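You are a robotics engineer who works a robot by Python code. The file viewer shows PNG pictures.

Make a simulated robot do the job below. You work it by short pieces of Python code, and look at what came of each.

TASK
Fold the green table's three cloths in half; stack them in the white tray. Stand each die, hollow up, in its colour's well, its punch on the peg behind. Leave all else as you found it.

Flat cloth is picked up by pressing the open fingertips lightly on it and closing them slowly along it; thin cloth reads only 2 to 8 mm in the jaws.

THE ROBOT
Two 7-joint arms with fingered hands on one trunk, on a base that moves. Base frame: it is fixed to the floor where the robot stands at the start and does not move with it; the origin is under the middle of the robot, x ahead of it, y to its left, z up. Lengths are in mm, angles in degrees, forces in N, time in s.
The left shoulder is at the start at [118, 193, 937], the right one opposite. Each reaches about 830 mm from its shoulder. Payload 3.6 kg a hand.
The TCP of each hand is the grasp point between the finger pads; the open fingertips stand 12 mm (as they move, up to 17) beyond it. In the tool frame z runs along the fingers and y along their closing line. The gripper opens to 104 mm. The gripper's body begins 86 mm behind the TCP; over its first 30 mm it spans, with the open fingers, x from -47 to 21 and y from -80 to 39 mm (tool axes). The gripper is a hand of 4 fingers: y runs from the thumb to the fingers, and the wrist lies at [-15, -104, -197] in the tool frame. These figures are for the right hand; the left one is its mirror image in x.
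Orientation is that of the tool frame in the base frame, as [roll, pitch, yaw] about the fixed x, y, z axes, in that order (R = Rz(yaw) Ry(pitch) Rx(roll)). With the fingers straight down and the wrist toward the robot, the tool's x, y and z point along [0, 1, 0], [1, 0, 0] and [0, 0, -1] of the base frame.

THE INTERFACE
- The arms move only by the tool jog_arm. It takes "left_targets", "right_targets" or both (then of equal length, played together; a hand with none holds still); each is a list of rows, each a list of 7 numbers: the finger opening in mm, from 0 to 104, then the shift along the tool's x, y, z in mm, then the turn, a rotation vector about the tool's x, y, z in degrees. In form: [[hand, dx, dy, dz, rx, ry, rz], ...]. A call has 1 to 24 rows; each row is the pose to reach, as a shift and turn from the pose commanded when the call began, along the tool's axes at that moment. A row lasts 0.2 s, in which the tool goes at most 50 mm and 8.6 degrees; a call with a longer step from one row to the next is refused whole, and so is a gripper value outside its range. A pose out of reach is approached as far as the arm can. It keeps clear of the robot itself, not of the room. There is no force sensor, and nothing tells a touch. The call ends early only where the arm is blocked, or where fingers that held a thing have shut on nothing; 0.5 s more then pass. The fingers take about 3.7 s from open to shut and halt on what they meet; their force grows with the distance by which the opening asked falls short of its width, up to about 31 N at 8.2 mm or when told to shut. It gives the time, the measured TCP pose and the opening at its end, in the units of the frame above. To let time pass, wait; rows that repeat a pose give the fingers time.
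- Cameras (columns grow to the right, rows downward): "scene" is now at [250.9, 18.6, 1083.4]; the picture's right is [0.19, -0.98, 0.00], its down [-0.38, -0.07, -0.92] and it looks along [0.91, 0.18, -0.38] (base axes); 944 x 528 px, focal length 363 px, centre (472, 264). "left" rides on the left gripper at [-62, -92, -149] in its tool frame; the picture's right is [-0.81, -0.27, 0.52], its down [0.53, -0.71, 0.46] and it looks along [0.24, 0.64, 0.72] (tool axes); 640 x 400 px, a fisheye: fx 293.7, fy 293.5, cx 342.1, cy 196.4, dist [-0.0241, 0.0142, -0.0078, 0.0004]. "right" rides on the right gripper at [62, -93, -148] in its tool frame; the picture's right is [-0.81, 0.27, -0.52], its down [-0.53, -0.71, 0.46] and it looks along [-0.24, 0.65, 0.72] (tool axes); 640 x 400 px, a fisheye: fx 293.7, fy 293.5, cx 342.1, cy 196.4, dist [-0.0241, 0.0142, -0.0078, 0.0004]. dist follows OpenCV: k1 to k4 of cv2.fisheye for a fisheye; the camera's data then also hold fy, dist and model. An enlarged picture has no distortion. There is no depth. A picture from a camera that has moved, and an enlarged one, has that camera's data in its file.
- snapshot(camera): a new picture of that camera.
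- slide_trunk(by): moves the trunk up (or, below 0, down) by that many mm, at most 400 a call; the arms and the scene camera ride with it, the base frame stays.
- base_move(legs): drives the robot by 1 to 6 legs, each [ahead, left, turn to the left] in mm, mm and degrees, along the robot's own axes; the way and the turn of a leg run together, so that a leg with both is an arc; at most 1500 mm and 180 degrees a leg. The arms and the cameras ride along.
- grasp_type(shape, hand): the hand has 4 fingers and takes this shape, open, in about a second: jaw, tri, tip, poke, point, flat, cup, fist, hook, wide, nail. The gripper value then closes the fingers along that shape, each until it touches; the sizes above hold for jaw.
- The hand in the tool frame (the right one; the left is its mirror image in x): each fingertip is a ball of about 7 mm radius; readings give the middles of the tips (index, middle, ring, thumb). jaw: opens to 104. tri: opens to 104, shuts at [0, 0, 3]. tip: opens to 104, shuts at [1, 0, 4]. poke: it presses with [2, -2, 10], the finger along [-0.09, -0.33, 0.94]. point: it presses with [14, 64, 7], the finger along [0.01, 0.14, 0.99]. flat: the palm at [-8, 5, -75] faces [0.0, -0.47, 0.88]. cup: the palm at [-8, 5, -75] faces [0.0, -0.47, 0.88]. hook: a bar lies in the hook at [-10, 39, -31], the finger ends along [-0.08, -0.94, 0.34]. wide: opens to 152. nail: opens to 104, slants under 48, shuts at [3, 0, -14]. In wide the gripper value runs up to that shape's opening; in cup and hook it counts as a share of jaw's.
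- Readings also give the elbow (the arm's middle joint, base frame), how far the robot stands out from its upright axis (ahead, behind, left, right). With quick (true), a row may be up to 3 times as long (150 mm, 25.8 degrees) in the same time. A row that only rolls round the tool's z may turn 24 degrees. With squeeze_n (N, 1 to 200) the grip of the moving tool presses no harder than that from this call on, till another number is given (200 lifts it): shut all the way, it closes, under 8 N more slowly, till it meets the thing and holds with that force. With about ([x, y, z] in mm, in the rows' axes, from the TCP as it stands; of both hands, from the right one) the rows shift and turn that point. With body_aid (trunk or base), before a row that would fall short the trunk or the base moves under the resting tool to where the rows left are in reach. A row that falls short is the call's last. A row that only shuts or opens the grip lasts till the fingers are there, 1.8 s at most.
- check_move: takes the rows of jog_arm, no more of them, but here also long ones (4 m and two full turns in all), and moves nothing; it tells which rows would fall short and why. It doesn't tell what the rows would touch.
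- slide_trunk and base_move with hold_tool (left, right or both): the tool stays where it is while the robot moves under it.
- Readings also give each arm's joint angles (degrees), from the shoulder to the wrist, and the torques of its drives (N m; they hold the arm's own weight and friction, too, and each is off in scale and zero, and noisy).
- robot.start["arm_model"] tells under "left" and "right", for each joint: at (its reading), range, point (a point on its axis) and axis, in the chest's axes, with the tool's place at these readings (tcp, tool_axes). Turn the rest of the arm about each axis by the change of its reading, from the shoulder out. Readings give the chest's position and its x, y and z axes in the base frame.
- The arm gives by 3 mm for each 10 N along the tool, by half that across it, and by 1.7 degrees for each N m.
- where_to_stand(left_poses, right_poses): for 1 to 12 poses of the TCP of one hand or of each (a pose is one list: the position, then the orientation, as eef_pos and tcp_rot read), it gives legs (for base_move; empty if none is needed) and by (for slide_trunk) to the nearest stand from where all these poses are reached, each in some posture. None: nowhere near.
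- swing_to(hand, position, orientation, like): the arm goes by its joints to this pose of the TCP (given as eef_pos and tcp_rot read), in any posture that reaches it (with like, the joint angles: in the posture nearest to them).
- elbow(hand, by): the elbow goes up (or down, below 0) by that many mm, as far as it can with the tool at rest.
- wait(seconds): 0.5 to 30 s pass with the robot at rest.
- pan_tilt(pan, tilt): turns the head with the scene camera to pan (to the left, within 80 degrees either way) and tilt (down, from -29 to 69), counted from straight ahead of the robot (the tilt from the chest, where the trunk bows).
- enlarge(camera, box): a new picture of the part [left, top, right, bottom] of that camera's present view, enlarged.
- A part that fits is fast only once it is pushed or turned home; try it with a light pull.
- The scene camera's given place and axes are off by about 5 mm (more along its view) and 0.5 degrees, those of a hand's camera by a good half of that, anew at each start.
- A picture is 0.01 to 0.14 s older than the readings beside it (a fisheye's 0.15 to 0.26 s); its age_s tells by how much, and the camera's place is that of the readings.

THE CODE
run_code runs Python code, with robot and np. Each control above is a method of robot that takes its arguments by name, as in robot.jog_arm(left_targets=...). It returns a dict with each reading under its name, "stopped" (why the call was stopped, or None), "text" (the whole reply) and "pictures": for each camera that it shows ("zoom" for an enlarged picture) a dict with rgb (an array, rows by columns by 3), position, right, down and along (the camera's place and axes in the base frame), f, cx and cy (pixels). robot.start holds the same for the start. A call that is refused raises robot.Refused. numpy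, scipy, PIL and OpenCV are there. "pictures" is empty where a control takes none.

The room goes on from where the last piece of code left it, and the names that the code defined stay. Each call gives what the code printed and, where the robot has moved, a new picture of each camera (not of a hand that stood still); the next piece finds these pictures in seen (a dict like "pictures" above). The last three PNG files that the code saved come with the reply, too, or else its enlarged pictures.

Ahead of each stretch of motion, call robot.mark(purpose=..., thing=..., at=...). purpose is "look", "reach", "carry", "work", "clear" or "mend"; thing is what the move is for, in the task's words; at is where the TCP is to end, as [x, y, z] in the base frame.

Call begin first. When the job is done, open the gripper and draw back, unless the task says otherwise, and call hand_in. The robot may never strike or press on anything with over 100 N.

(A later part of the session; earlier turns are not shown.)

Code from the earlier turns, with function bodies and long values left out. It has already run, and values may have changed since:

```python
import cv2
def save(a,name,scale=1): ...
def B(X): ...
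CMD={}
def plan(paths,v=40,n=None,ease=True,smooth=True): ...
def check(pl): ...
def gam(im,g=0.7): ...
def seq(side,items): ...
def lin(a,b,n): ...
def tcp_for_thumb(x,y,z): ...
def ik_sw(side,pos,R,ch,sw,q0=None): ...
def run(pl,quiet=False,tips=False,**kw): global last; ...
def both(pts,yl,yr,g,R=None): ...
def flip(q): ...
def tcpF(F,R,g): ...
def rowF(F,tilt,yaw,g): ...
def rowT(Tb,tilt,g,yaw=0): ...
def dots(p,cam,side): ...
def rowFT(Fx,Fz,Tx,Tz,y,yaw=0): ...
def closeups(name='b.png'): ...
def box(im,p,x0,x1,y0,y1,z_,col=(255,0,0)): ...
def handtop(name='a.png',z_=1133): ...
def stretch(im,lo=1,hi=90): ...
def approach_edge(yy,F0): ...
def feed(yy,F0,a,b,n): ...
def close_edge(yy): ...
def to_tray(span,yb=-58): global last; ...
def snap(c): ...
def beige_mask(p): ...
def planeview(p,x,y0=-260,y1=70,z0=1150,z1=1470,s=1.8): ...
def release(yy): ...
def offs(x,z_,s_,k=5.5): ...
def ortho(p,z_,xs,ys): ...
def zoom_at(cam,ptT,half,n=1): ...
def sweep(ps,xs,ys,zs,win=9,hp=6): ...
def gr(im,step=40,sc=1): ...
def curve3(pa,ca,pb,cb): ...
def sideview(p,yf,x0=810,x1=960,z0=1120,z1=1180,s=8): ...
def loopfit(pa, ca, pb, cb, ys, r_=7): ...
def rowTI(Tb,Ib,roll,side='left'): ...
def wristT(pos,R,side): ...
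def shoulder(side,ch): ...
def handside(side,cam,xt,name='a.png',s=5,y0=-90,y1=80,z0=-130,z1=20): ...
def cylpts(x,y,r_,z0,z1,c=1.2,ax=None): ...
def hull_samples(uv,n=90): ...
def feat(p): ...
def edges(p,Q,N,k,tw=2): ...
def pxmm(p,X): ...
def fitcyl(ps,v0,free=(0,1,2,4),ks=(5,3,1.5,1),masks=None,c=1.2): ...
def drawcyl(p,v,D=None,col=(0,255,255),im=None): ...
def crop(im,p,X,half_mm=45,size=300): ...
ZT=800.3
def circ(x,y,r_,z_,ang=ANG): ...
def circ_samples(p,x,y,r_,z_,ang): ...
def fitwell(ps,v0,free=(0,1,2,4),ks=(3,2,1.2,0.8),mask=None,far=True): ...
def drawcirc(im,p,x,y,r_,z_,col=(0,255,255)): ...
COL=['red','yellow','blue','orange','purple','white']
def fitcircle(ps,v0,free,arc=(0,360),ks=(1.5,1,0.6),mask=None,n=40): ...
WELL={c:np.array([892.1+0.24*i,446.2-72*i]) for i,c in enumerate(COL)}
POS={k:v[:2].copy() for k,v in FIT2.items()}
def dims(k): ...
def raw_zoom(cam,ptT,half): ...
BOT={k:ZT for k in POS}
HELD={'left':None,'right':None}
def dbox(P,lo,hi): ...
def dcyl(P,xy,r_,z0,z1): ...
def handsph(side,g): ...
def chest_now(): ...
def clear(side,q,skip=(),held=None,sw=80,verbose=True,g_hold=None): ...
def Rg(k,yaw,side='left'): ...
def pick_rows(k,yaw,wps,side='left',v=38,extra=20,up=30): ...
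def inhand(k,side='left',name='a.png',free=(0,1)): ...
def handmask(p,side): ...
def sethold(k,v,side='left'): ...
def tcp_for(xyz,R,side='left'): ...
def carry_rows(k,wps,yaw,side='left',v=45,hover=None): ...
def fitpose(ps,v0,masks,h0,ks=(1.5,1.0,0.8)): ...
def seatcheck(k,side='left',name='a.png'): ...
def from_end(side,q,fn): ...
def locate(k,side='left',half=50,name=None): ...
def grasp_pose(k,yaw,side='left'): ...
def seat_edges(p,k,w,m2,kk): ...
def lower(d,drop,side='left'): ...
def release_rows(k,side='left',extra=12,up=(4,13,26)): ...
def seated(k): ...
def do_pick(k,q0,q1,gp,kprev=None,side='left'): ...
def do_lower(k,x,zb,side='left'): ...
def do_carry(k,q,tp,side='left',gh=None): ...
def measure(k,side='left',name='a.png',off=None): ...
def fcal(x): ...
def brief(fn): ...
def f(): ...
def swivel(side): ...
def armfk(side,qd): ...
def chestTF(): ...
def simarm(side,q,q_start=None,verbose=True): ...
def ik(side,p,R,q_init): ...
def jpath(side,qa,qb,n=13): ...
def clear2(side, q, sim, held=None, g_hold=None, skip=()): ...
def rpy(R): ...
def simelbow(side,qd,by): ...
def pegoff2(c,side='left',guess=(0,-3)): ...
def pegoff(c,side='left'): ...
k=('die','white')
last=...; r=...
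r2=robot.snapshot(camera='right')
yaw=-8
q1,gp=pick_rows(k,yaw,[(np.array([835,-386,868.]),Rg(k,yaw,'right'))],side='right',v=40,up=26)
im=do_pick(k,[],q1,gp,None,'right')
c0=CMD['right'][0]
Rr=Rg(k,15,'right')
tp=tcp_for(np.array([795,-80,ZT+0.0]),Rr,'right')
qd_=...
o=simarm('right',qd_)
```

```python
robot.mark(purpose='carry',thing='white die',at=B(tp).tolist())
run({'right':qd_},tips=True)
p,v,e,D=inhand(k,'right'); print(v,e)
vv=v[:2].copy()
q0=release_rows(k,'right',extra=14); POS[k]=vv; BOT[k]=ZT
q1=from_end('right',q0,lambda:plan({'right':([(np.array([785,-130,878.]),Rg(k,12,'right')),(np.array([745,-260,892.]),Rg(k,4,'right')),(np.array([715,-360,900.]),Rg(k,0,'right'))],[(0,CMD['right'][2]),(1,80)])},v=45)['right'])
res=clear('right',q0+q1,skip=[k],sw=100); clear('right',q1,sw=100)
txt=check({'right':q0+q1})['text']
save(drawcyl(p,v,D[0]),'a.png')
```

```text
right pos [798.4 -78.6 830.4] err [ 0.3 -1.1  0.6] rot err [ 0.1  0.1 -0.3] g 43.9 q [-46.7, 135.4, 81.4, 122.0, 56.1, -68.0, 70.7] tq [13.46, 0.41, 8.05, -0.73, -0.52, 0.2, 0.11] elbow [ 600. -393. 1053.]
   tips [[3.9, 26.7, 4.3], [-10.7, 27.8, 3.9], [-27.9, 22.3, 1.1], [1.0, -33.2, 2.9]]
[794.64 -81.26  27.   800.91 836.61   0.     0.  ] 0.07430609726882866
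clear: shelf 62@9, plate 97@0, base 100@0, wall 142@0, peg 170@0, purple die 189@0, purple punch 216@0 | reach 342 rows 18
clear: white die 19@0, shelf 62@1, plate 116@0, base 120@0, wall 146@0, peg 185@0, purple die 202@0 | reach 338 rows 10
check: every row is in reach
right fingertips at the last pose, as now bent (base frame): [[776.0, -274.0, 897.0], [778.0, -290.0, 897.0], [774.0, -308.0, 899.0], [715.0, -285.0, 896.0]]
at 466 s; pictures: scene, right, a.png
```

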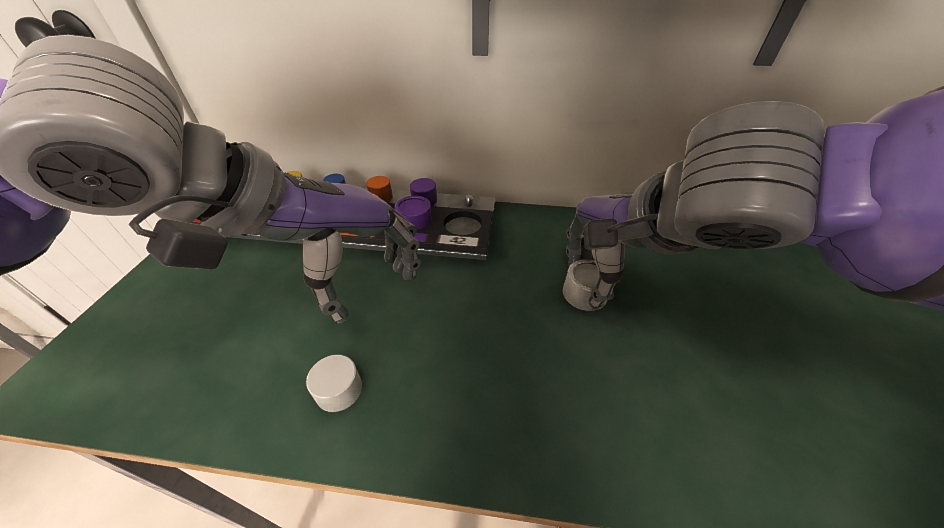

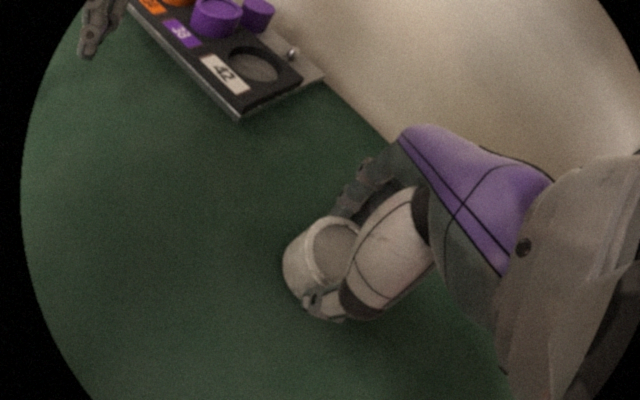

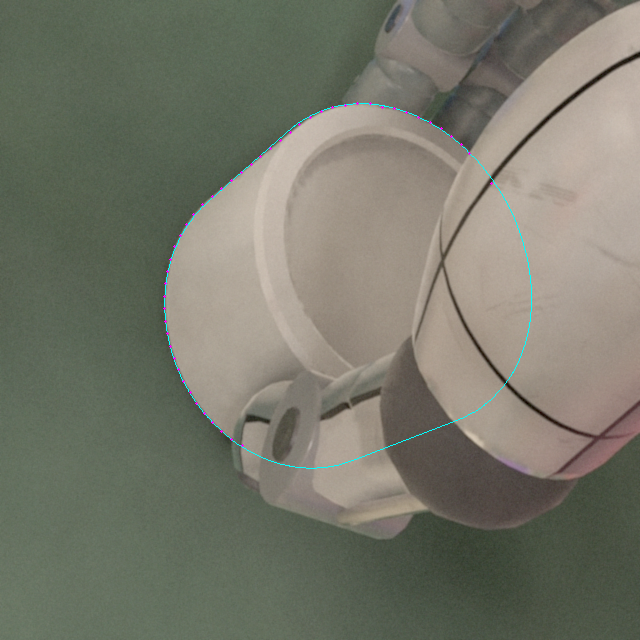

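```python
robot.mark(purpose='clear',thing='white die',at=B(q1[-1][0]).tolist())
run({'right':q0+q1})
POS[k]=locate(k,'scene',45)
yaw=-25
q1,gp=pick_rows(k,yaw,[(np.array([770,10,866.]),Rg(k,-28))],side='left',v=45,up=26)
res=clear('left',q1,skip=[k]); clear('left',q1[:-1]); o=simarm('left',q1,verbose=False); clear2('left',q1,o)
if min(v_[0] for v_ in res.values())>10:
    im=do_pick(k,[],q1,gp,None,'left'); save(im,'a.png')
    c0=CMD['left'][0]
    q,tp=carry_rows(k,[(c0+[2,4,20],Rg(k,yaw)),(np.array([830,0,859.]),Rg(k,-8)),(np.array([878,60,859.]),Rg(k,6))],10,side='left',v=42,hover=np.array([0,0,-3.]))
    clear('left',q,held=HELD['left'],g_hold=last['left_gripper_width'],sw=78); o=simarm('left',q); clear2('left',q,o)
```

```text
right pos [ 714.  -361.2  900. ] err [-1.  -1.2  0. ] rot err [ 0.2 -0.2 -0.1] g 81.5 q [-29.7, 83.7, 82.1, 128.9, 77.0, -71.2, 34.3] tq [5.92, 5.11, 7.37, -0.68, -0.35, 0.44, 0.17] elbow [ 355. -505. 1021.]
('die', 'white') scene d [-0.3 -1.9] 0.08
clear: white punch 39@0, plate 47@3, shelf 56@7, base 57@3, purple die 89@1, orange die 125@0, wall 142@7 | reach 403 rows 13
clear: white die 7@11, white punch 39@0, plate 47@3, shelf 56@7, base 57@3, purple die 89@1, orange die 125@0 | reach 403 rows 12
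  forearm-shelf (56.2, 7, 0)
clear: white punch 39@0, plate 47@3, shelf 56@7, base 57@3, purple die 89@1, orange die 125@0, wall 142@7 | reach 403 rows 13
check: every row is in reach
left fingertips at the last pose, as now bent (base frame): [[834.0, -19.0, 827.0], [841.0, -3.0, 827.0], [846.0, 13.0, 831.0], [761.0, 13.0, 825.0]]
left pos [794.3 -86.9 829.3] err [-0.8 -1.6 -0.4] rot err [-0.  -0.  -0.4] g 46.6 q [121.1, 18.3, -84.8, 107.6, 51.2, -78.3, 66.4] tq [15.58, -1.24, 7.22, 1.39, -0.73, 0.37, 0.04] elbow [ 670.  260. 1001.]
   tips [[-6.0, 30.5, 4.0], [10.8, 31.8, 4.2], [28.0, 25.1, -0.4], [-0.4, -32.4, 2.7]]
grip fit 0.03 moved [-1.1  0.7]
in hand [ 3.6 -3.6 28.9]
clear: plate 9@4, shelf 9@7, base 20@4, purple die 20@7, peg 30@7, purple punch 32@7, wall 54@7 | reach 437 rows 8
[123.  19. -83. 108.  53. -79.  66.] [ 670.  263. 1010.] [ 703.  -23. 1040.]
[123.  20. -83. 108.  54. -81.  68.] [ 669.  268. 1015.] [ 704.  -18. 1048.]
[124.  24. -82. 109.  53. -84.  71.] [ 664.  288. 1017.] [ 711.    5. 1052.]
[124.  28. -82. 109.  53. -86.  73.] [ 656.  309. 1018.] [ 723.   30. 1053.]
[124.  30. -82. 107.  53. -87.  75.] [ 652.  319. 1019.] [ 742.   46. 1053.]
[124.  31. -82. 102.  52. -88.  76.] [ 649.  325. 1019.] [ 766.   62. 1053.]
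[124.  32. -82. 100.  52. -88.  76.] [ 648.  329. 1020.] [ 780.   74. 1054.]
[124.  32. -82.  98.  52. -87.  76.] [ 647.  330. 1020.] [ 785.   79. 1054.]
[124.  32. -82.  98.  52. -87.  76.] [ 647.  330. 1020.] [ 785.   79. 1054.]
  forearm-shelf (9.4, 7, 0)
at 475 s; pictures: scene, right, left, a.png
```

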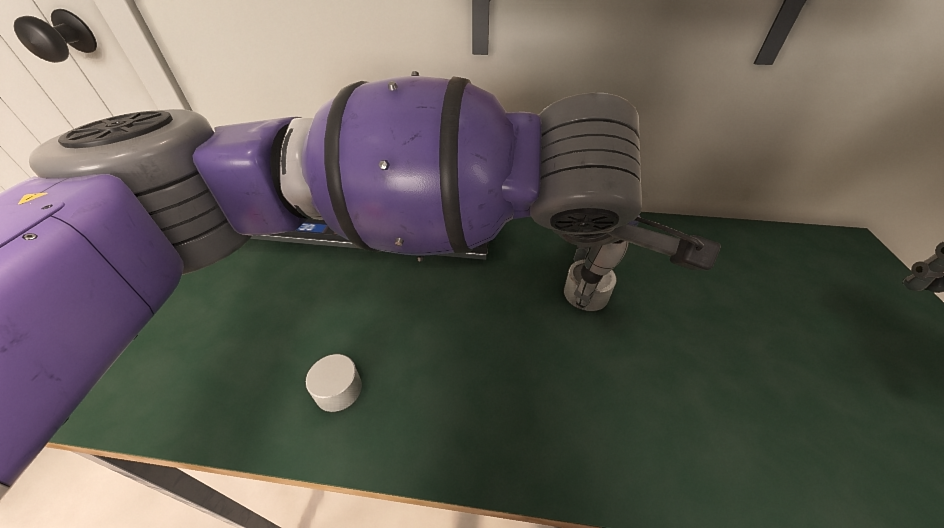

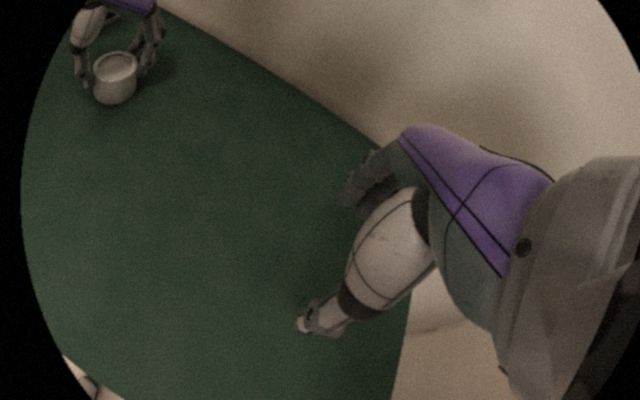

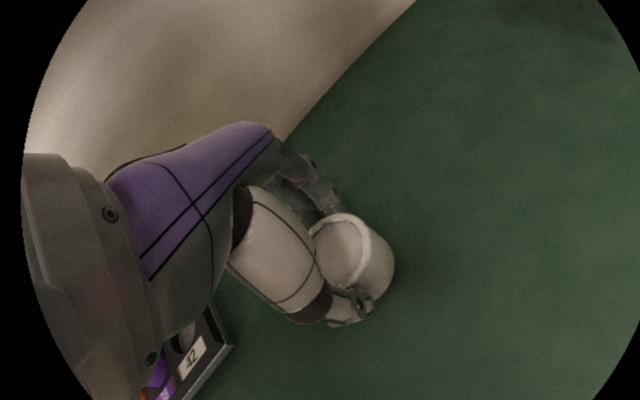

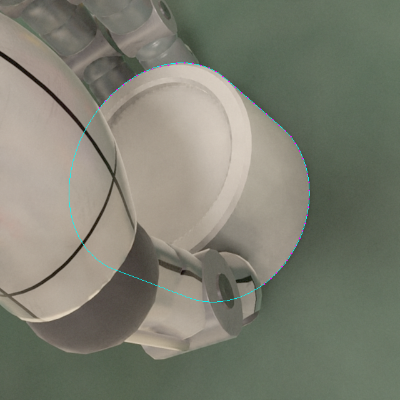

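```python
x,zb=do_carry(k,q,tp,'left')
```

```text
clear: plate 9@4, shelf 9@7, base 20@4, purple die 20@7, peg 30@7, purple punch 32@7, wall 54@7 | reach 437 rows 10
check: every row is in reach
left fingertips at the last pose, as now bent (base frame): [[912.0, 180.0, 856.0], [908.0, 197.0, 856.0], [898.0, 211.0, 860.0], [851.0, 169.0, 856.0]]
left pos [895.9  81.  859.9] err [-0.  -1.8  0.7] rot err [ 0.3 -0.  -0.3] g 46.0 q [124.6, 31.5, -82.7, 98.3, 51.8, -87.3, 75.5] tq [17.32, -1.71, 7.21, 1.57, -0.87, 0.11, 0.08] elbow [ 647.  329. 1022.]
   tips [[-6.0, 30.5, 4.0], [10.8, 31.8, 4.2], [27.5, 23.8, 0.4], [-0.4, -32.4, 2.7]]
left part-kin [0.8 0.4] seat-map [-0.3 -0. ] n 29 e 0.1 0.09 to go [-1.1  1.2]
scene part-kin [2.1 0.9] seat-map [0.3 0. ] n 42 e 0.1 0.06 to go [-1.8  0.8]
JOINT to go [-0.39  1.32] dz 0.54 tilt [-0.8  1.1] dh [0.  0.1] e 0.17 bottom z 831.5
at 477 s; pictures: scene, left, a.png
```

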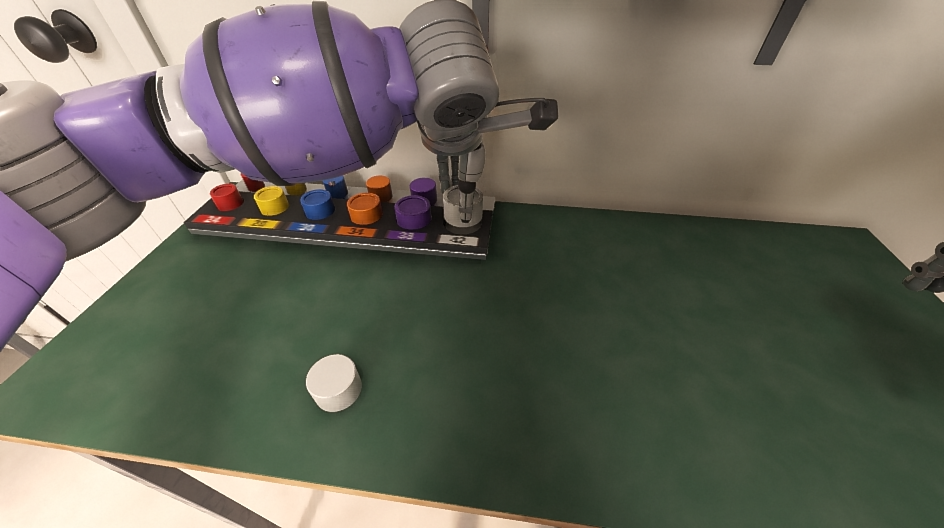

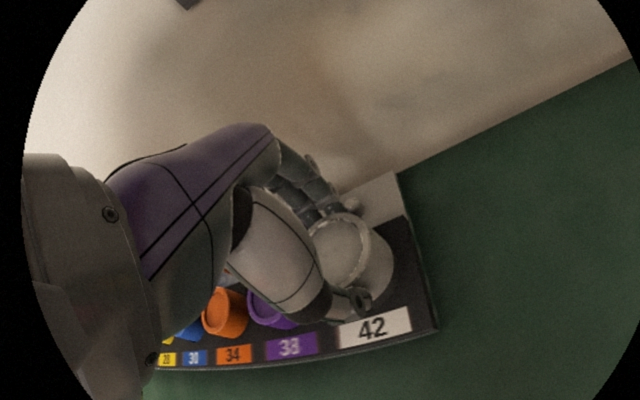

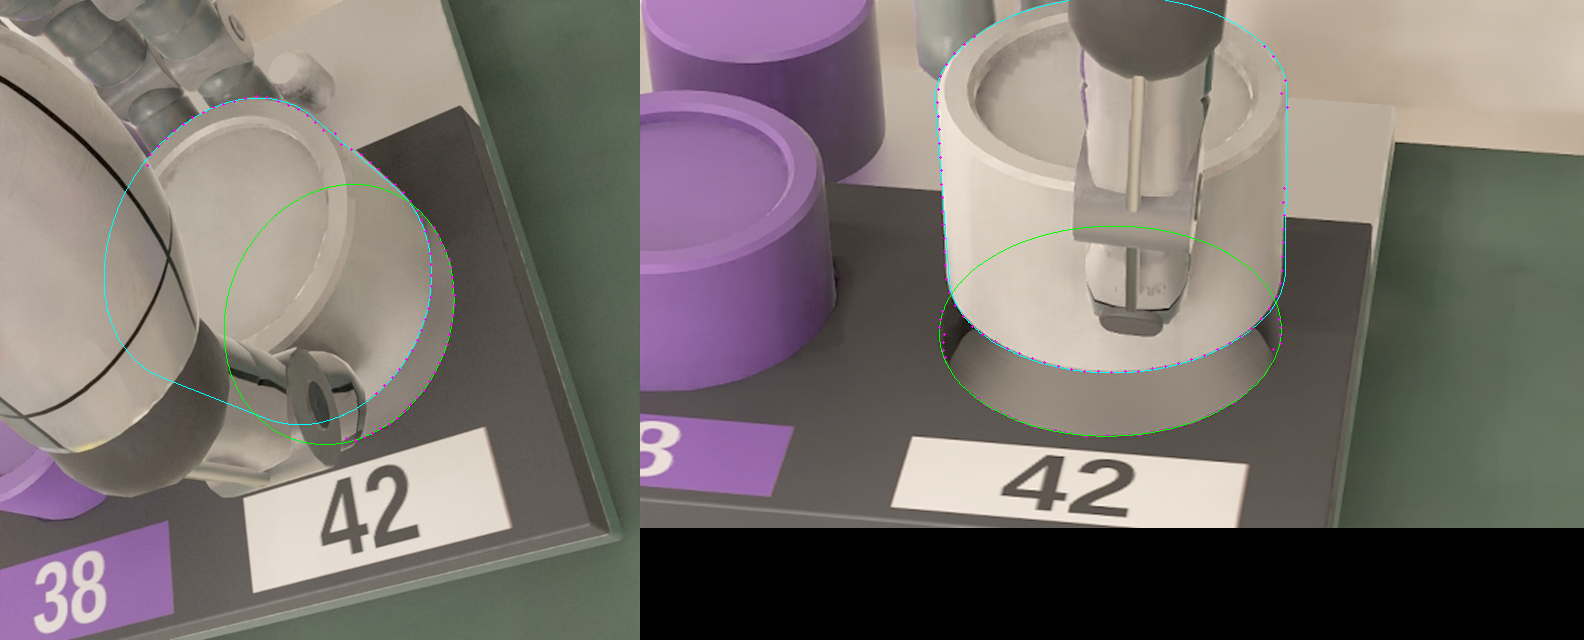

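```python
ok,im1=do_lower(k,np.array([-0.7,1.25]),831.3,'left'); print(ok); save(im1,'a.png')
```

```text
left pos [895.   82.6 839.3] err [-0.3 -1.4  1.2] rot err [ 0.3 -0.  -0.4] g 44.7 q [122.4, 32.0, -83.4, 98.9, 49.6, -85.9, 76.4] tq [16.33, -1.17, 6.92, 1.43, -0.77, 0.23, 0.09] elbow [ 647.  331. 1011.]
   tips [[-6.0, 30.5, 4.0], [10.3, 29.4, 3.6], [27.5, 23.8, 0.4], [-0.4, -32.4, 2.7]]
lowered: arm gave [-0.2  0.4  0.5] slip in hand [-0.4 -1. ]
True
at 479 s; pictures: scene, left, a.png
```

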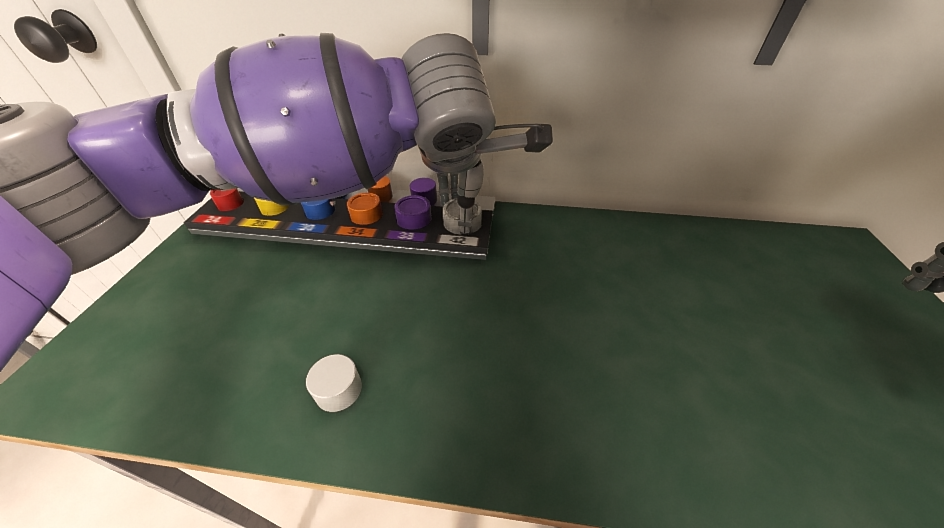

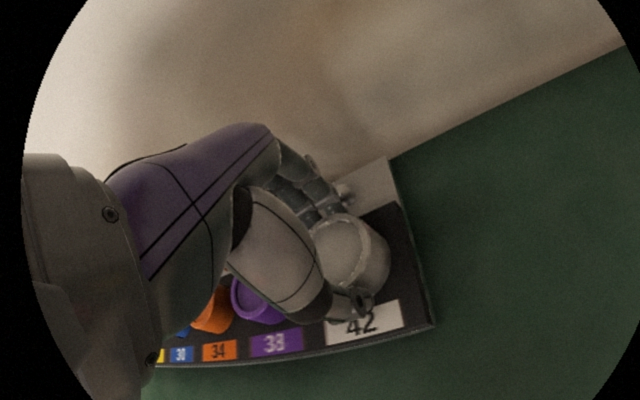

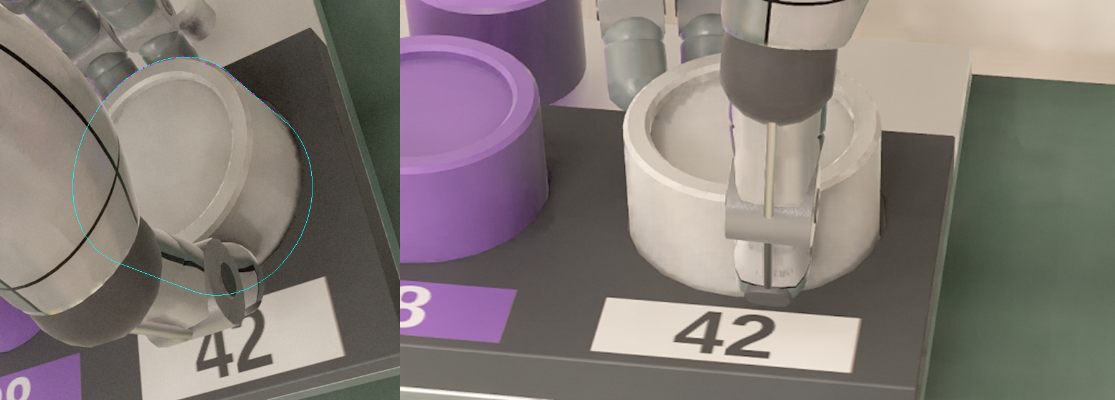

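```python
kp=k; q0=release_rows(kp,'left',extra=8,up=(4,13,24))
k=('punch','white'); POS[k]=locate(k,'scene',40)
yaw=-72
q1,gp=from_end('left',q0,lambda:pick_rows(k,yaw,[(np.array([850,88,863.]),Rg(k,4)),(np.array([760,120,868.]),Rg(k,-28)),(np.array([665,162,864.]),Rg(k,yaw+6))],side='left',v=48,up=26))
r0_=clear('left',q0,skip=[kp],sw=82); res=clear('left',q1,skip=[k],sw=82); clear('left',q1[:-1],sw=82); o=simarm('left',q0+q1,verbose=False); clear2('left',q0+q1,o); print(len(q0),len(q1),o[-1][0].round(0),o[-1][1].round(0))
txt=check({'left':(q0+q1)[::2]+[q1[-1]]})['text']
if 'every row' in txt and min(v_[0] for v_ in res.values())>4 and min(v_[0] for v_ in r0_.values())>4:
    im=do_pick(k,q0,q1,gp,kp,'left'); save(im,'a.png')
```

```text
('punch', 'white') scene d [ 0.1 -0. ] 0.08
clear: plate 6@0, shelf 7@5, peg 12@0, base 17@0, purple punch 18@0, purple die 21@2, wall 51@0 | reach 435 rows 6
clear: white die 7@0, shelf 9@0, purple die 16@1, plate 30@0, purple punch 36@0, peg 38@0, base 41@0 | reach 421 rows 19
clear: white die 7@0, white punch 8@15, shelf 9@0, purple die 16@1, plate 30@0, purple punch 36@0, peg 38@0 | reach 421 rows 18
  forearm-shelf (6.6, 5, 0)
6 19 [112.  84. -77. 137. 104. -54. -22.] [ 431.  500. 1018.]
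check: every row is in reach
left fingertips at the last pose, as now bent (base frame): [[619.0, 206.0, 823.0], [634.0, 213.0, 822.0], [647.0, 225.0, 825.0], [599.0, 265.0, 822.0]]
clear: white die 2@0, plate 6@0, shelf 7@5, peg 12@0, purple die 16@7, base 17@0, purple punch 18@0 | reach 435 rows 25
check: every row is in reach
left fingertips at the last pose, as now bent (base frame): [[619.0, 206.0, 823.0], [634.0, 213.0, 822.0], [647.0, 225.0, 825.0], [599.0, 265.0, 822.0]]
left pos [633.3 168.2 825.6] err [-0.5 -1.  -0.2] rot err [-0.  -0.  -0.1] g 35.2 q [110.8, 83.3, -75.9, 137.5, 104.1, -54.3, -21.8] tq [7.41, 0.81, 5.72, 1.39, 0.25, 0.57, 0.05] elbow [ 431.  499. 1018.]
   tips [[-6.0, 23.6, 4.1], [11.4, 24.5, 3.0], [28.1, 15.8, 0.0], [0.2, -30.0, 3.3]]
grip fit 0.05 moved [1. 4.]
in hand [ 5.8 -6.7 24.8]
at 487 s; pictures: scene, left, a.png
```

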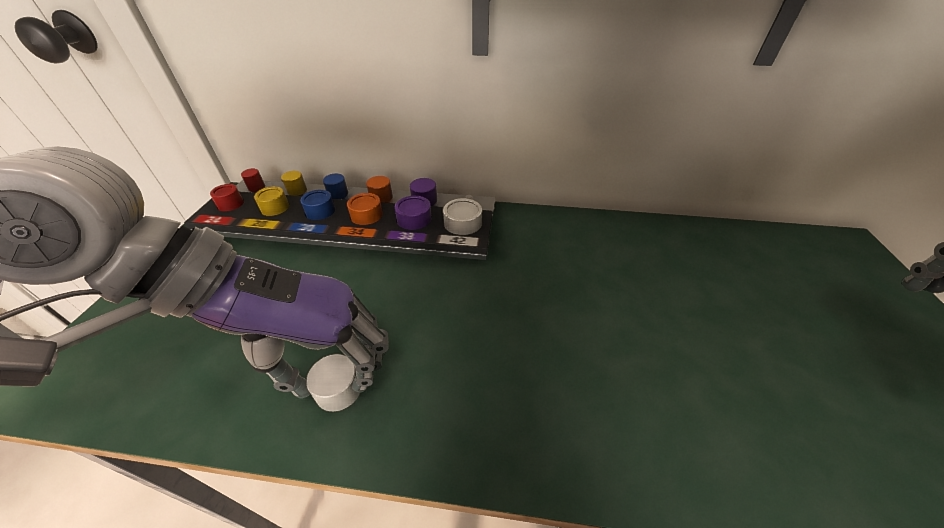

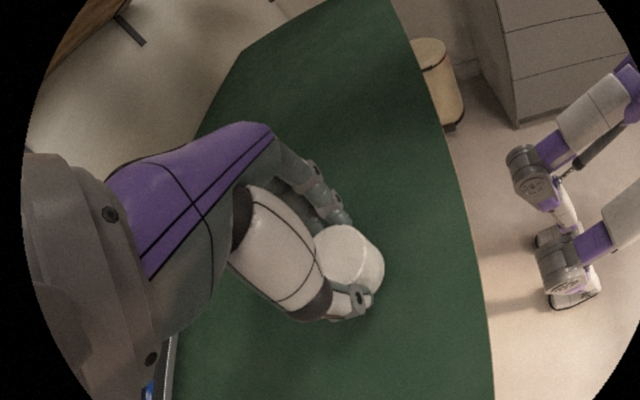

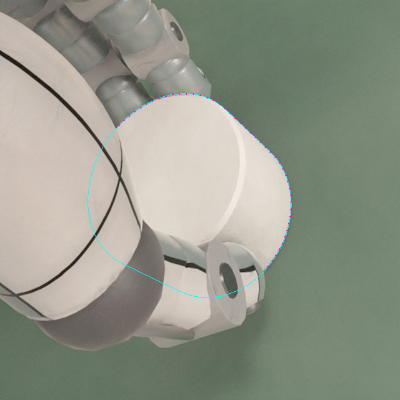

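```python
ims=[seated(kk) for kk in [('die','white'),('die','purple'),('die','orange'),('punch','purple'),('punch','orange')]]
save(np.hstack([cv2.resize(i.astype(np.uint8),(300,300)) for i in ims]),'a.png')
c0=CMD['left'][0]
for yw in (50,55,60):
    q,tp=carry_rows(k,[(c0+[3,-2,24],Rg(k,yaw)),(np.array([735,70,858.]),Rg(k,-30)),(np.array([850,0,857.]),Rg(k,18)),(np.array([940,22,857.]),Rg(k,yw-6))],yw,side='left',v=48,hover=np.array([0,0,-2.]))
    q2=q+[(tp-[0,0,22],q[-1][1],0)]
    print(yw,tp); clear('left',q2,held=HELD['left'],g_hold=last['left_gripper_width'],sw=80); o=simarm('left',q,verbose=False); clear2('left',q,o); print(o[-1][0].round(0),o[-1][1].round(0),min(x_[0][5] for x_ in o).round(0))
    clear('left',[(tp-[0,0,22],q[-1][1],46)],sw=80)
```

```text
('die', 'white') sideways -0.2 height over seat -0.6 e 0.02
('die', 'purple') sideways -0.6 height over seat -0.8 e 0.04
('die', 'orange') sideways -0.9 height over seat -1.0 e 0.07
('punch', 'purple') sideways -0.4 height over seat -0.9 e 0.05
('punch', 'orange') sideways -0.6 height over seat -1.3 e 0.03
50 [962.8   87.78 857.7 ]
clear: base 0@20, purple punch 2@20, wall 2@19, plate 3@20, peg 4@20, shelf 9@19, white die 12@18 | reach 537 rows 21
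  forearm-shelf (7.1, 19, 2)
[ 124.   13.  -82.   65.   45. -101.   98.] [ 676.  230. 1021.] -102.0
clear: wall 0@0, purple punch 1@0, plate 10@0, peg 12@0, base 14@0, white die 15@0, shelf 27@0 | reach 536 rows 1
55 [962.63  88.4  857.7 ]
clear: base 0@20, purple punch 2@20, plate 3@20, peg 4@20, wall 5@19, shelf 9@19, white die 12@18 | reach 545 rows 21
  forearm-shelf (6.7, 19, 2)
[ 124.   10.  -82.   62.   45. -103.  101.] [ 677.  218. 1022.] -104.0
clear: purple punch -0@0, wall 3@0, plate 11@0, peg 12@0, base 14@0, white die 18@0, shelf 26@0 | reach 545 rows 1
60 [962.41  89.01 857.7 ]
clear: base 0@21, purple punch 2@21, plate 3@21, peg 4@21, wall 8@20, shelf 8@20, white die 12@19 | reach 554 rows 22
  forearm-shelf (6.3, 20, 2)
[ 125.    8.  -81.   58.   45. -105.  104.] [ 678.  206. 1023.] -106.0
clear: purple punch -0@0, wall 6@0, peg 12@0, plate 13@0, base 14@0, white die 20@0, shelf 26@0 | reach 553 rows 1
at 487 s; pictures: a.png
```

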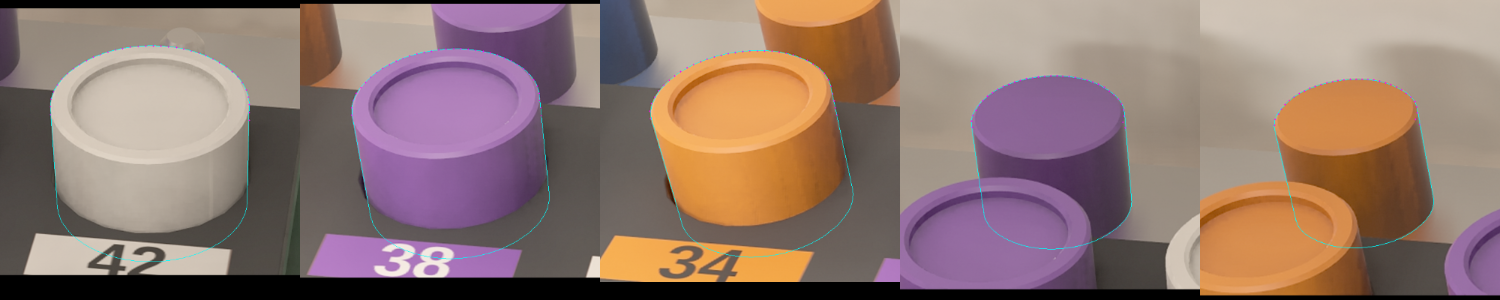

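```python
q,tp=carry_rows(k,[(c0+[3,-2,22],Rg(k,yaw)),(np.array([735,70,855.]),Rg(k,-30)),(np.array([850,-3,854.]),Rg(k,18)),(np.array([940,20,855.]),Rg(k,54))],60,side='left',v=48,hover=np.array([-0.5,-1.0,-4.]))
res=clear('left',q,held=HELD['left'],g_hold=last['left_gripper_width'],sw=80); o=simarm('left',q,verbose=False); clear2('left',q,o)
qq=q+[q[-1]]*2
txt=check({'left':qq})['text']
if 'every row' in txt and min(v_[0] for v_ in res.values())>4:
    robot.mark(purpose='carry',thing='white punch',at=B(tp-[0,0,20]).tolist())
    run({'left':qq},tips=True)
    x,zb=measure(k,'left',off=np.array([-0.2,-2.5]))
```

```text
clear: peg 6@19, wall 8@20, plate 9@17, shelf 10@20, white die 12@19, purple punch 14@20, base 20@17 | reach 554 rows 21
  forearm-shelf (8.3, 20, 2)
check: every row is in reach
left fingertips at the last pose, as now bent (base frame): [[962.0, 208.0, 853.0], [947.0, 216.0, 853.0], [928.0, 216.0, 855.0], [935.0, 162.0, 852.0]]
left pos [961.7  86.1 855.7] err [-0.2 -1.9  0. ] rot err [ 0.  -0.4  0. ] g 33.4 q [124.2, 7.9, -81.3, 58.2, 44.6, -105.0, 104.2] tq [19.65, -1.94, 4.84, 1.83, -0.83, -0.17, 0.07] elbow [ 678.  205. 1021.]
   tips [[-6.2, 21.7, 4.1], [11.4, 24.5, 3.0], [28.1, 15.8, 0.0], [-0.7, -29.3, 2.6]]
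left part-kin [-0.1  0.9] seat-map [-0.2 -2.5] n 0 e 0.11 0.0 to go [ 0.4 -0.5]
scene part-kin [0.3 4.2] seat-map [8.9 0.1] n 28 e 0.05 0.43 to go [ 9.1 -1.2]
JOINT to go [-0.26 -2.9 ] dz -5.88 tilt [-0.2 -2.2] dh [3.4 0.6] e 0.21 bottom z 824.5
at 491 s; pictures: scene, left, a.png
```

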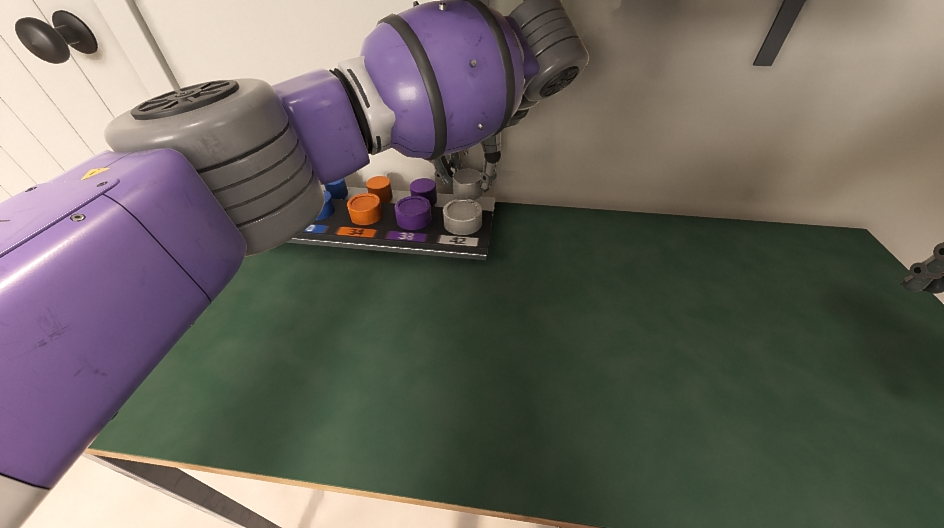

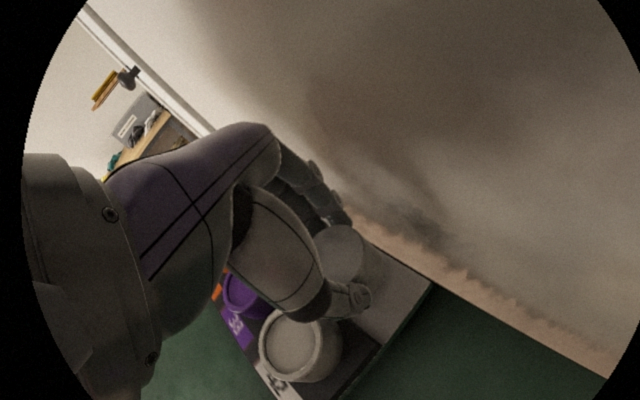

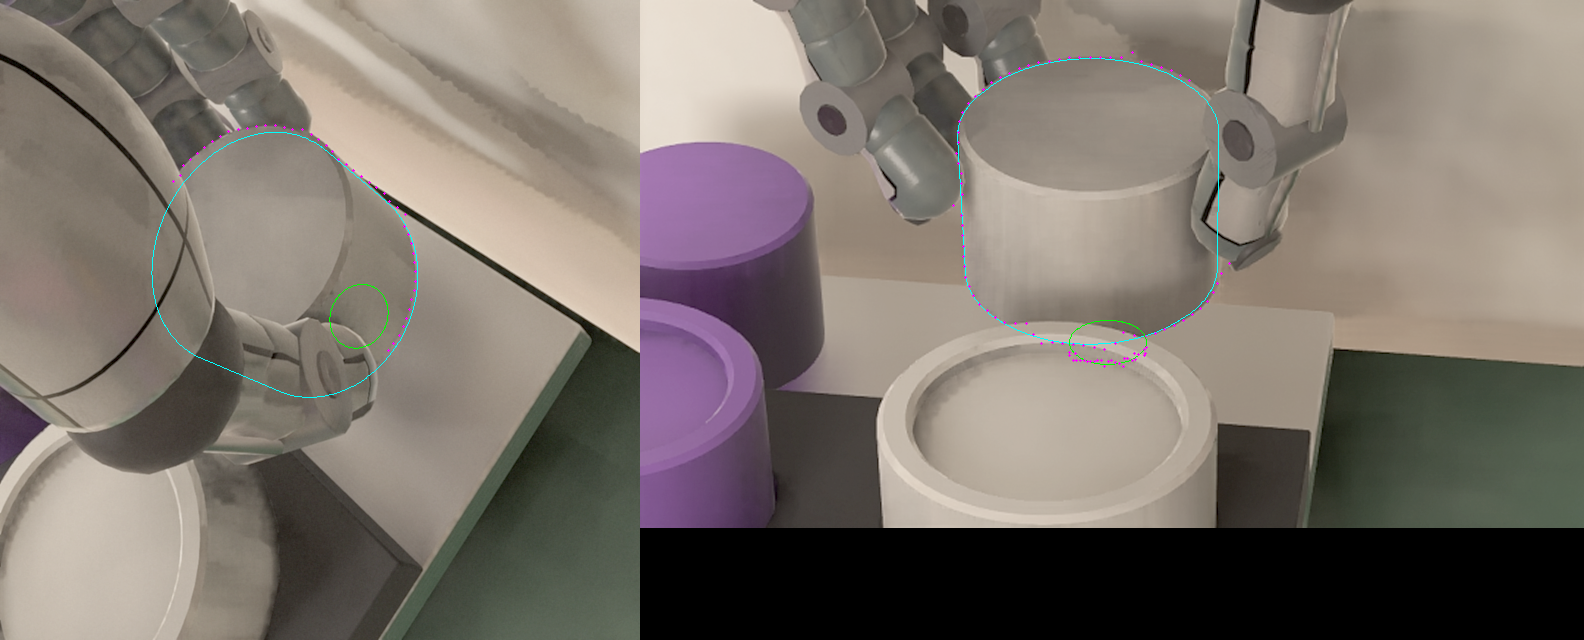

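```python
ims=[];offs={}
for cam,half in (('left',75),('scene',30)):
    p=zoom_at(cam,np.r_[WELL['white'],845.7],half,2)
    best=None
    for dy in (-3,-1.5,0):
        msk=handmask(p,'left')
        out=fitcircle([p],[WELL['white'][0],WELL['white'][1]+dy,21.3,845.7],(0,1,2),ks=(1.5,1,0.6))
        if best is None or out[1]<best[1]: best=out
    print(cam,(best[0][:2]-WELL['white']).round(2),best[0][2].round(2),round(best[1],2))
    im=gam(p['rgb'],0.6).astype(np.uint8).copy(); drawcirc(im,p,*best[0]); ims.append(cv2.resize(im,(int(im.shape[1]*528/im.shape[0]),528)))
save(np.hstack(ims),'a.png')
```

```text
left [-0.56 -4.39] 21.9 0.1
scene [-2.23 -0.61] 21.25 0.03
at 491 s; pictures: a.png
```

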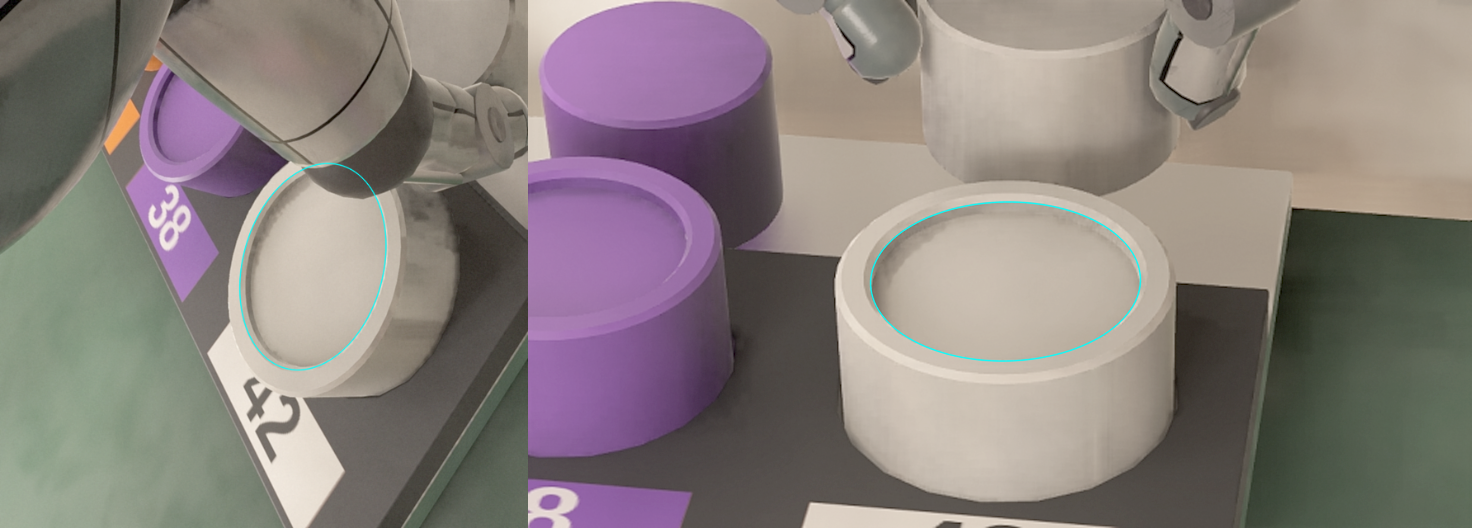

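```python
ok,im1=do_lower(k,np.array([0.2,-1.4]),830.8,'left'); print(ok); save(im1,'a.png')
```

```text
left pos [962.2  85.  836.3] err [ 0.1 -1.6  1.2] rot err [ 0.1 -0.4  0. ] g 33.4 q [122.2, 7.7, -81.6, 58.0, 43.5, -103.6, 105.1] tq [19.26, -1.95, 4.91, 1.72, -0.85, -0.04, 0.09] elbow [ 678.  204. 1010.]
   tips [[-6.2, 21.7, 4.1], [11.4, 24.5, 3.0], [28.1, 15.8, 0.0], [-1.2, -29.0, 3.4]]
lowered: arm gave [0.3 0.2 1.2] slip in hand [ 0.1 -0.3]
True
at 493 s; pictures: scene, left, a.png
```

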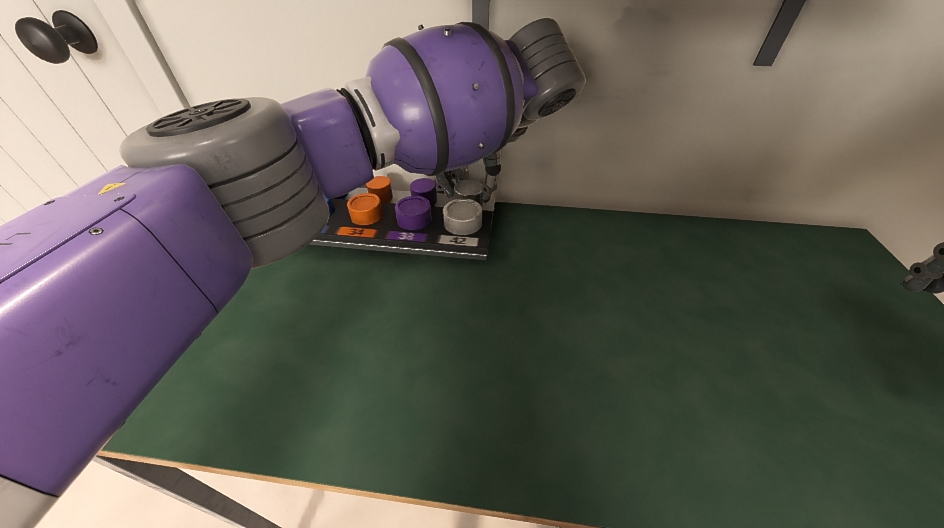

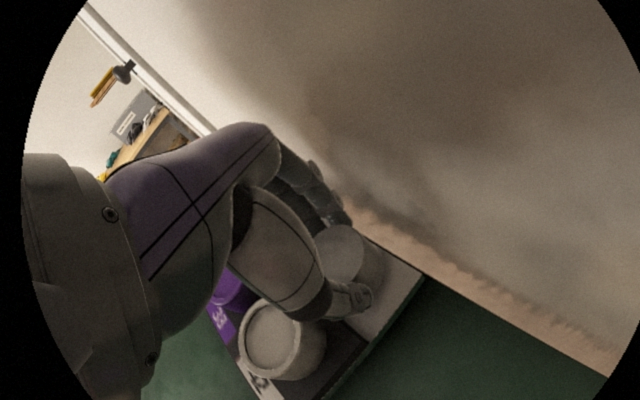

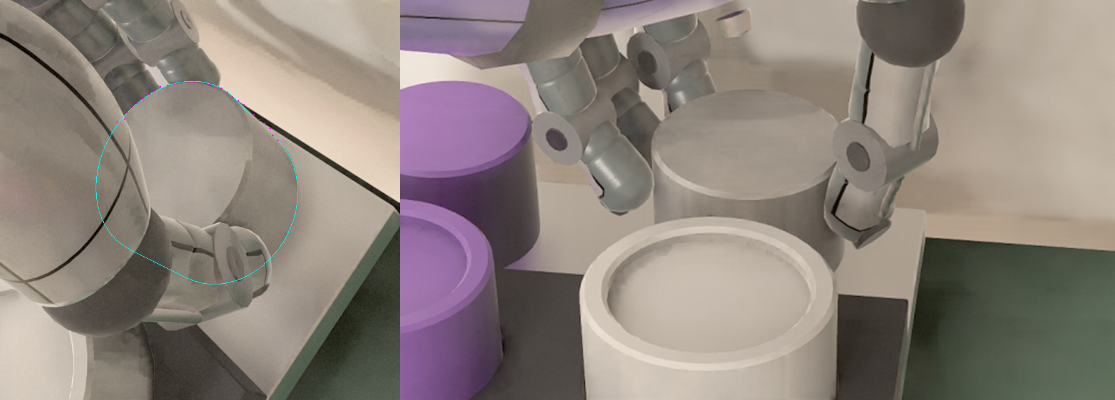

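```python
kp=k; q0=release_rows(kp,'left',extra=-1,up=(4,12,21))
q1=from_end('left',q0,lambda:plan({'left':([(np.array([948,25,856.]),Rg(kp,55)),(np.array([860,-15,856.]),Rg(kp,22)),(np.array([770,40,868.]),Rg(kp,-2)),(np.array([720,220,895.]),Rg(kp,-8)),(np.array([710,360,900.]),Rg(kp,-5))],[(0,CMD['left'][2]),(0.25,CMD['left'][2]),(1,85)])},v=48)['left'])
r0_=clear('left',q0,skip=[kp],sw=80); res=clear('left',q1,sw=80); o=simarm('left',q0+q1); clear2('left',q0+q1,o); print(len(q0),len(q1),[x_[0].round(1).tolist()+[x_[2]] for x_ in q0])
txt=check({'left':(q0+q1)[::2]+[q1[-1]]})['text']
```

```text
clear: purple punch 2@0, wall 8@0, shelf 9@4, plate 12@1, base 14@0, peg 15@0, white die 22@0 | reach 554 rows 5
clear: white punch 5@1, shelf 9@1, wall 9@0, peg 21@1, white die 21@2, purple punch 24@0, plate 27@0 | reach 558 rows 20
[ 122.    8.  -82.   58.   44. -104.  105.] [ 678.  203. 1010.] [ 884.    1. 1028.]
[ 124.    7.  -81.   58.   44. -105.  104.] [ 678.  202. 1021.] [ 884.    0. 1049.]
[ 124.    4.  -81.   66.   45. -105.  102.] [ 678.  184. 1018.] [ 838.  -55. 1048.]
[ 122.   18.  -81.  102.   48. -101.   95.] [ 671.  260. 1008.] [ 729.  -21. 1049.]
[121.  47. -75. 134.  57. -92.  81.] [ 601.  399. 1013.] [ 640.  118. 1069.]
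[119.  88. -68. 137.  75. -70.  48.] [ 409.  504. 1034.] [ 608.  301. 1090.]
[118. 101. -69. 128.  85. -62.  27.] [ 338.  505. 1043.] [ 601.  395. 1092.]
[118. 101. -69. 128.  85. -62.  27.] [ 338.  505. 1043.] [ 601.  395. 1092.]
  forearm-shelf (7.9, 6, 2)
5 20 [[961.4, 84.5, 835.1, 44.0], [961.0, 83.7, 835.1, 44.0], [961.0, 83.7, 839.1, 44.0], [961.0, 83.7, 847.1, 44.0], [961.0, 83.7, 856.1, 44.0]]
check: every row is in reach
left fingertips at the last pose, as now bent (base frame): [[690.0, 428.0, 897.0], [691.0, 445.0, 897.0], [683.0, 462.0, 900.0], [639.0, 432.0, 896.0]]
at 493 s; pictures: scene
```

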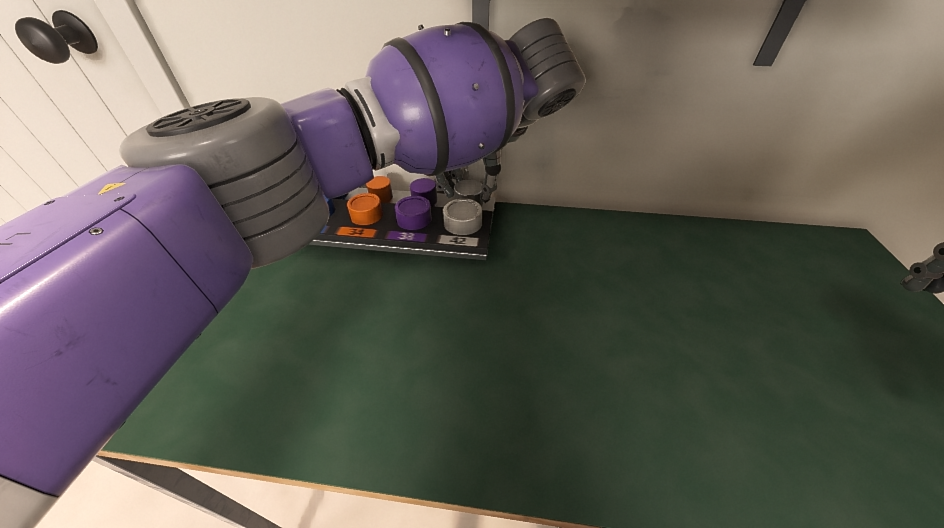

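```python
robot.mark(purpose='clear',thing='white punch',at=B(q1[-1][0]).tolist())
run({'left':q0+q1})
rows_=[]
for kind in ('punch','die'):
    rows_.append(np.hstack([cv2.resize(seated((kind,c)).astype(np.uint8),(260,260)) for c in COL]))
save(np.vstack(rows_),'a.png')
p=zoom_at('scene',np.array([915,265,825.]),130,1); save(gam(p['rgb'],0.75).astype(np.uint8),'b.png')
```

```text
left pos [710.4 359.4 900.7] err [ 0.4 -0.6  0.7] rot err [ 0.3 -0.2 -0.1] g 84.3 q [120.8, 100.5, -71.4, 128.0, 84.6, -63.0, 27.1] tq [4.79, 0.2, 6.39, 0.54, -0.27, 0.68, 0.01] elbow [ 340.  505. 1040.]
('punch', 'red') sideways -1.0 height over seat -0.9 e 0.03
('punch', 'yellow') sideways -0.8 height over seat -0.8 e 0.02
('punch', 'blue') sideways 0.4 height over seat -1.0 e 0.03
('punch', 'orange') sideways -0.6 height over seat -1.3 e 0.05
('punch', 'purple') sideways -0.4 height over seat -0.9 e 0.05
('punch', 'white') sideways -0.9 height over seat -0.9 e 0.02
('die', 'red') sideways -0.5 height over seat 0.4 e 0.04
('die', 'yellow') sideways -0.8 height over seat 0.3 e 0.06
('die', 'blue') sideways -1.0 height over seat 0.0 e 0.08
('die', 'orange') sideways -0.9 height over seat -0.9 e 0.07
('die', 'purple') sideways -0.7 height over seat -0.8 e 0.04
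('die', 'white') sideways -0.2 height over seat -0.5 e 0.02
at 499 s; pictures: scene, left, a.png, b.png
```

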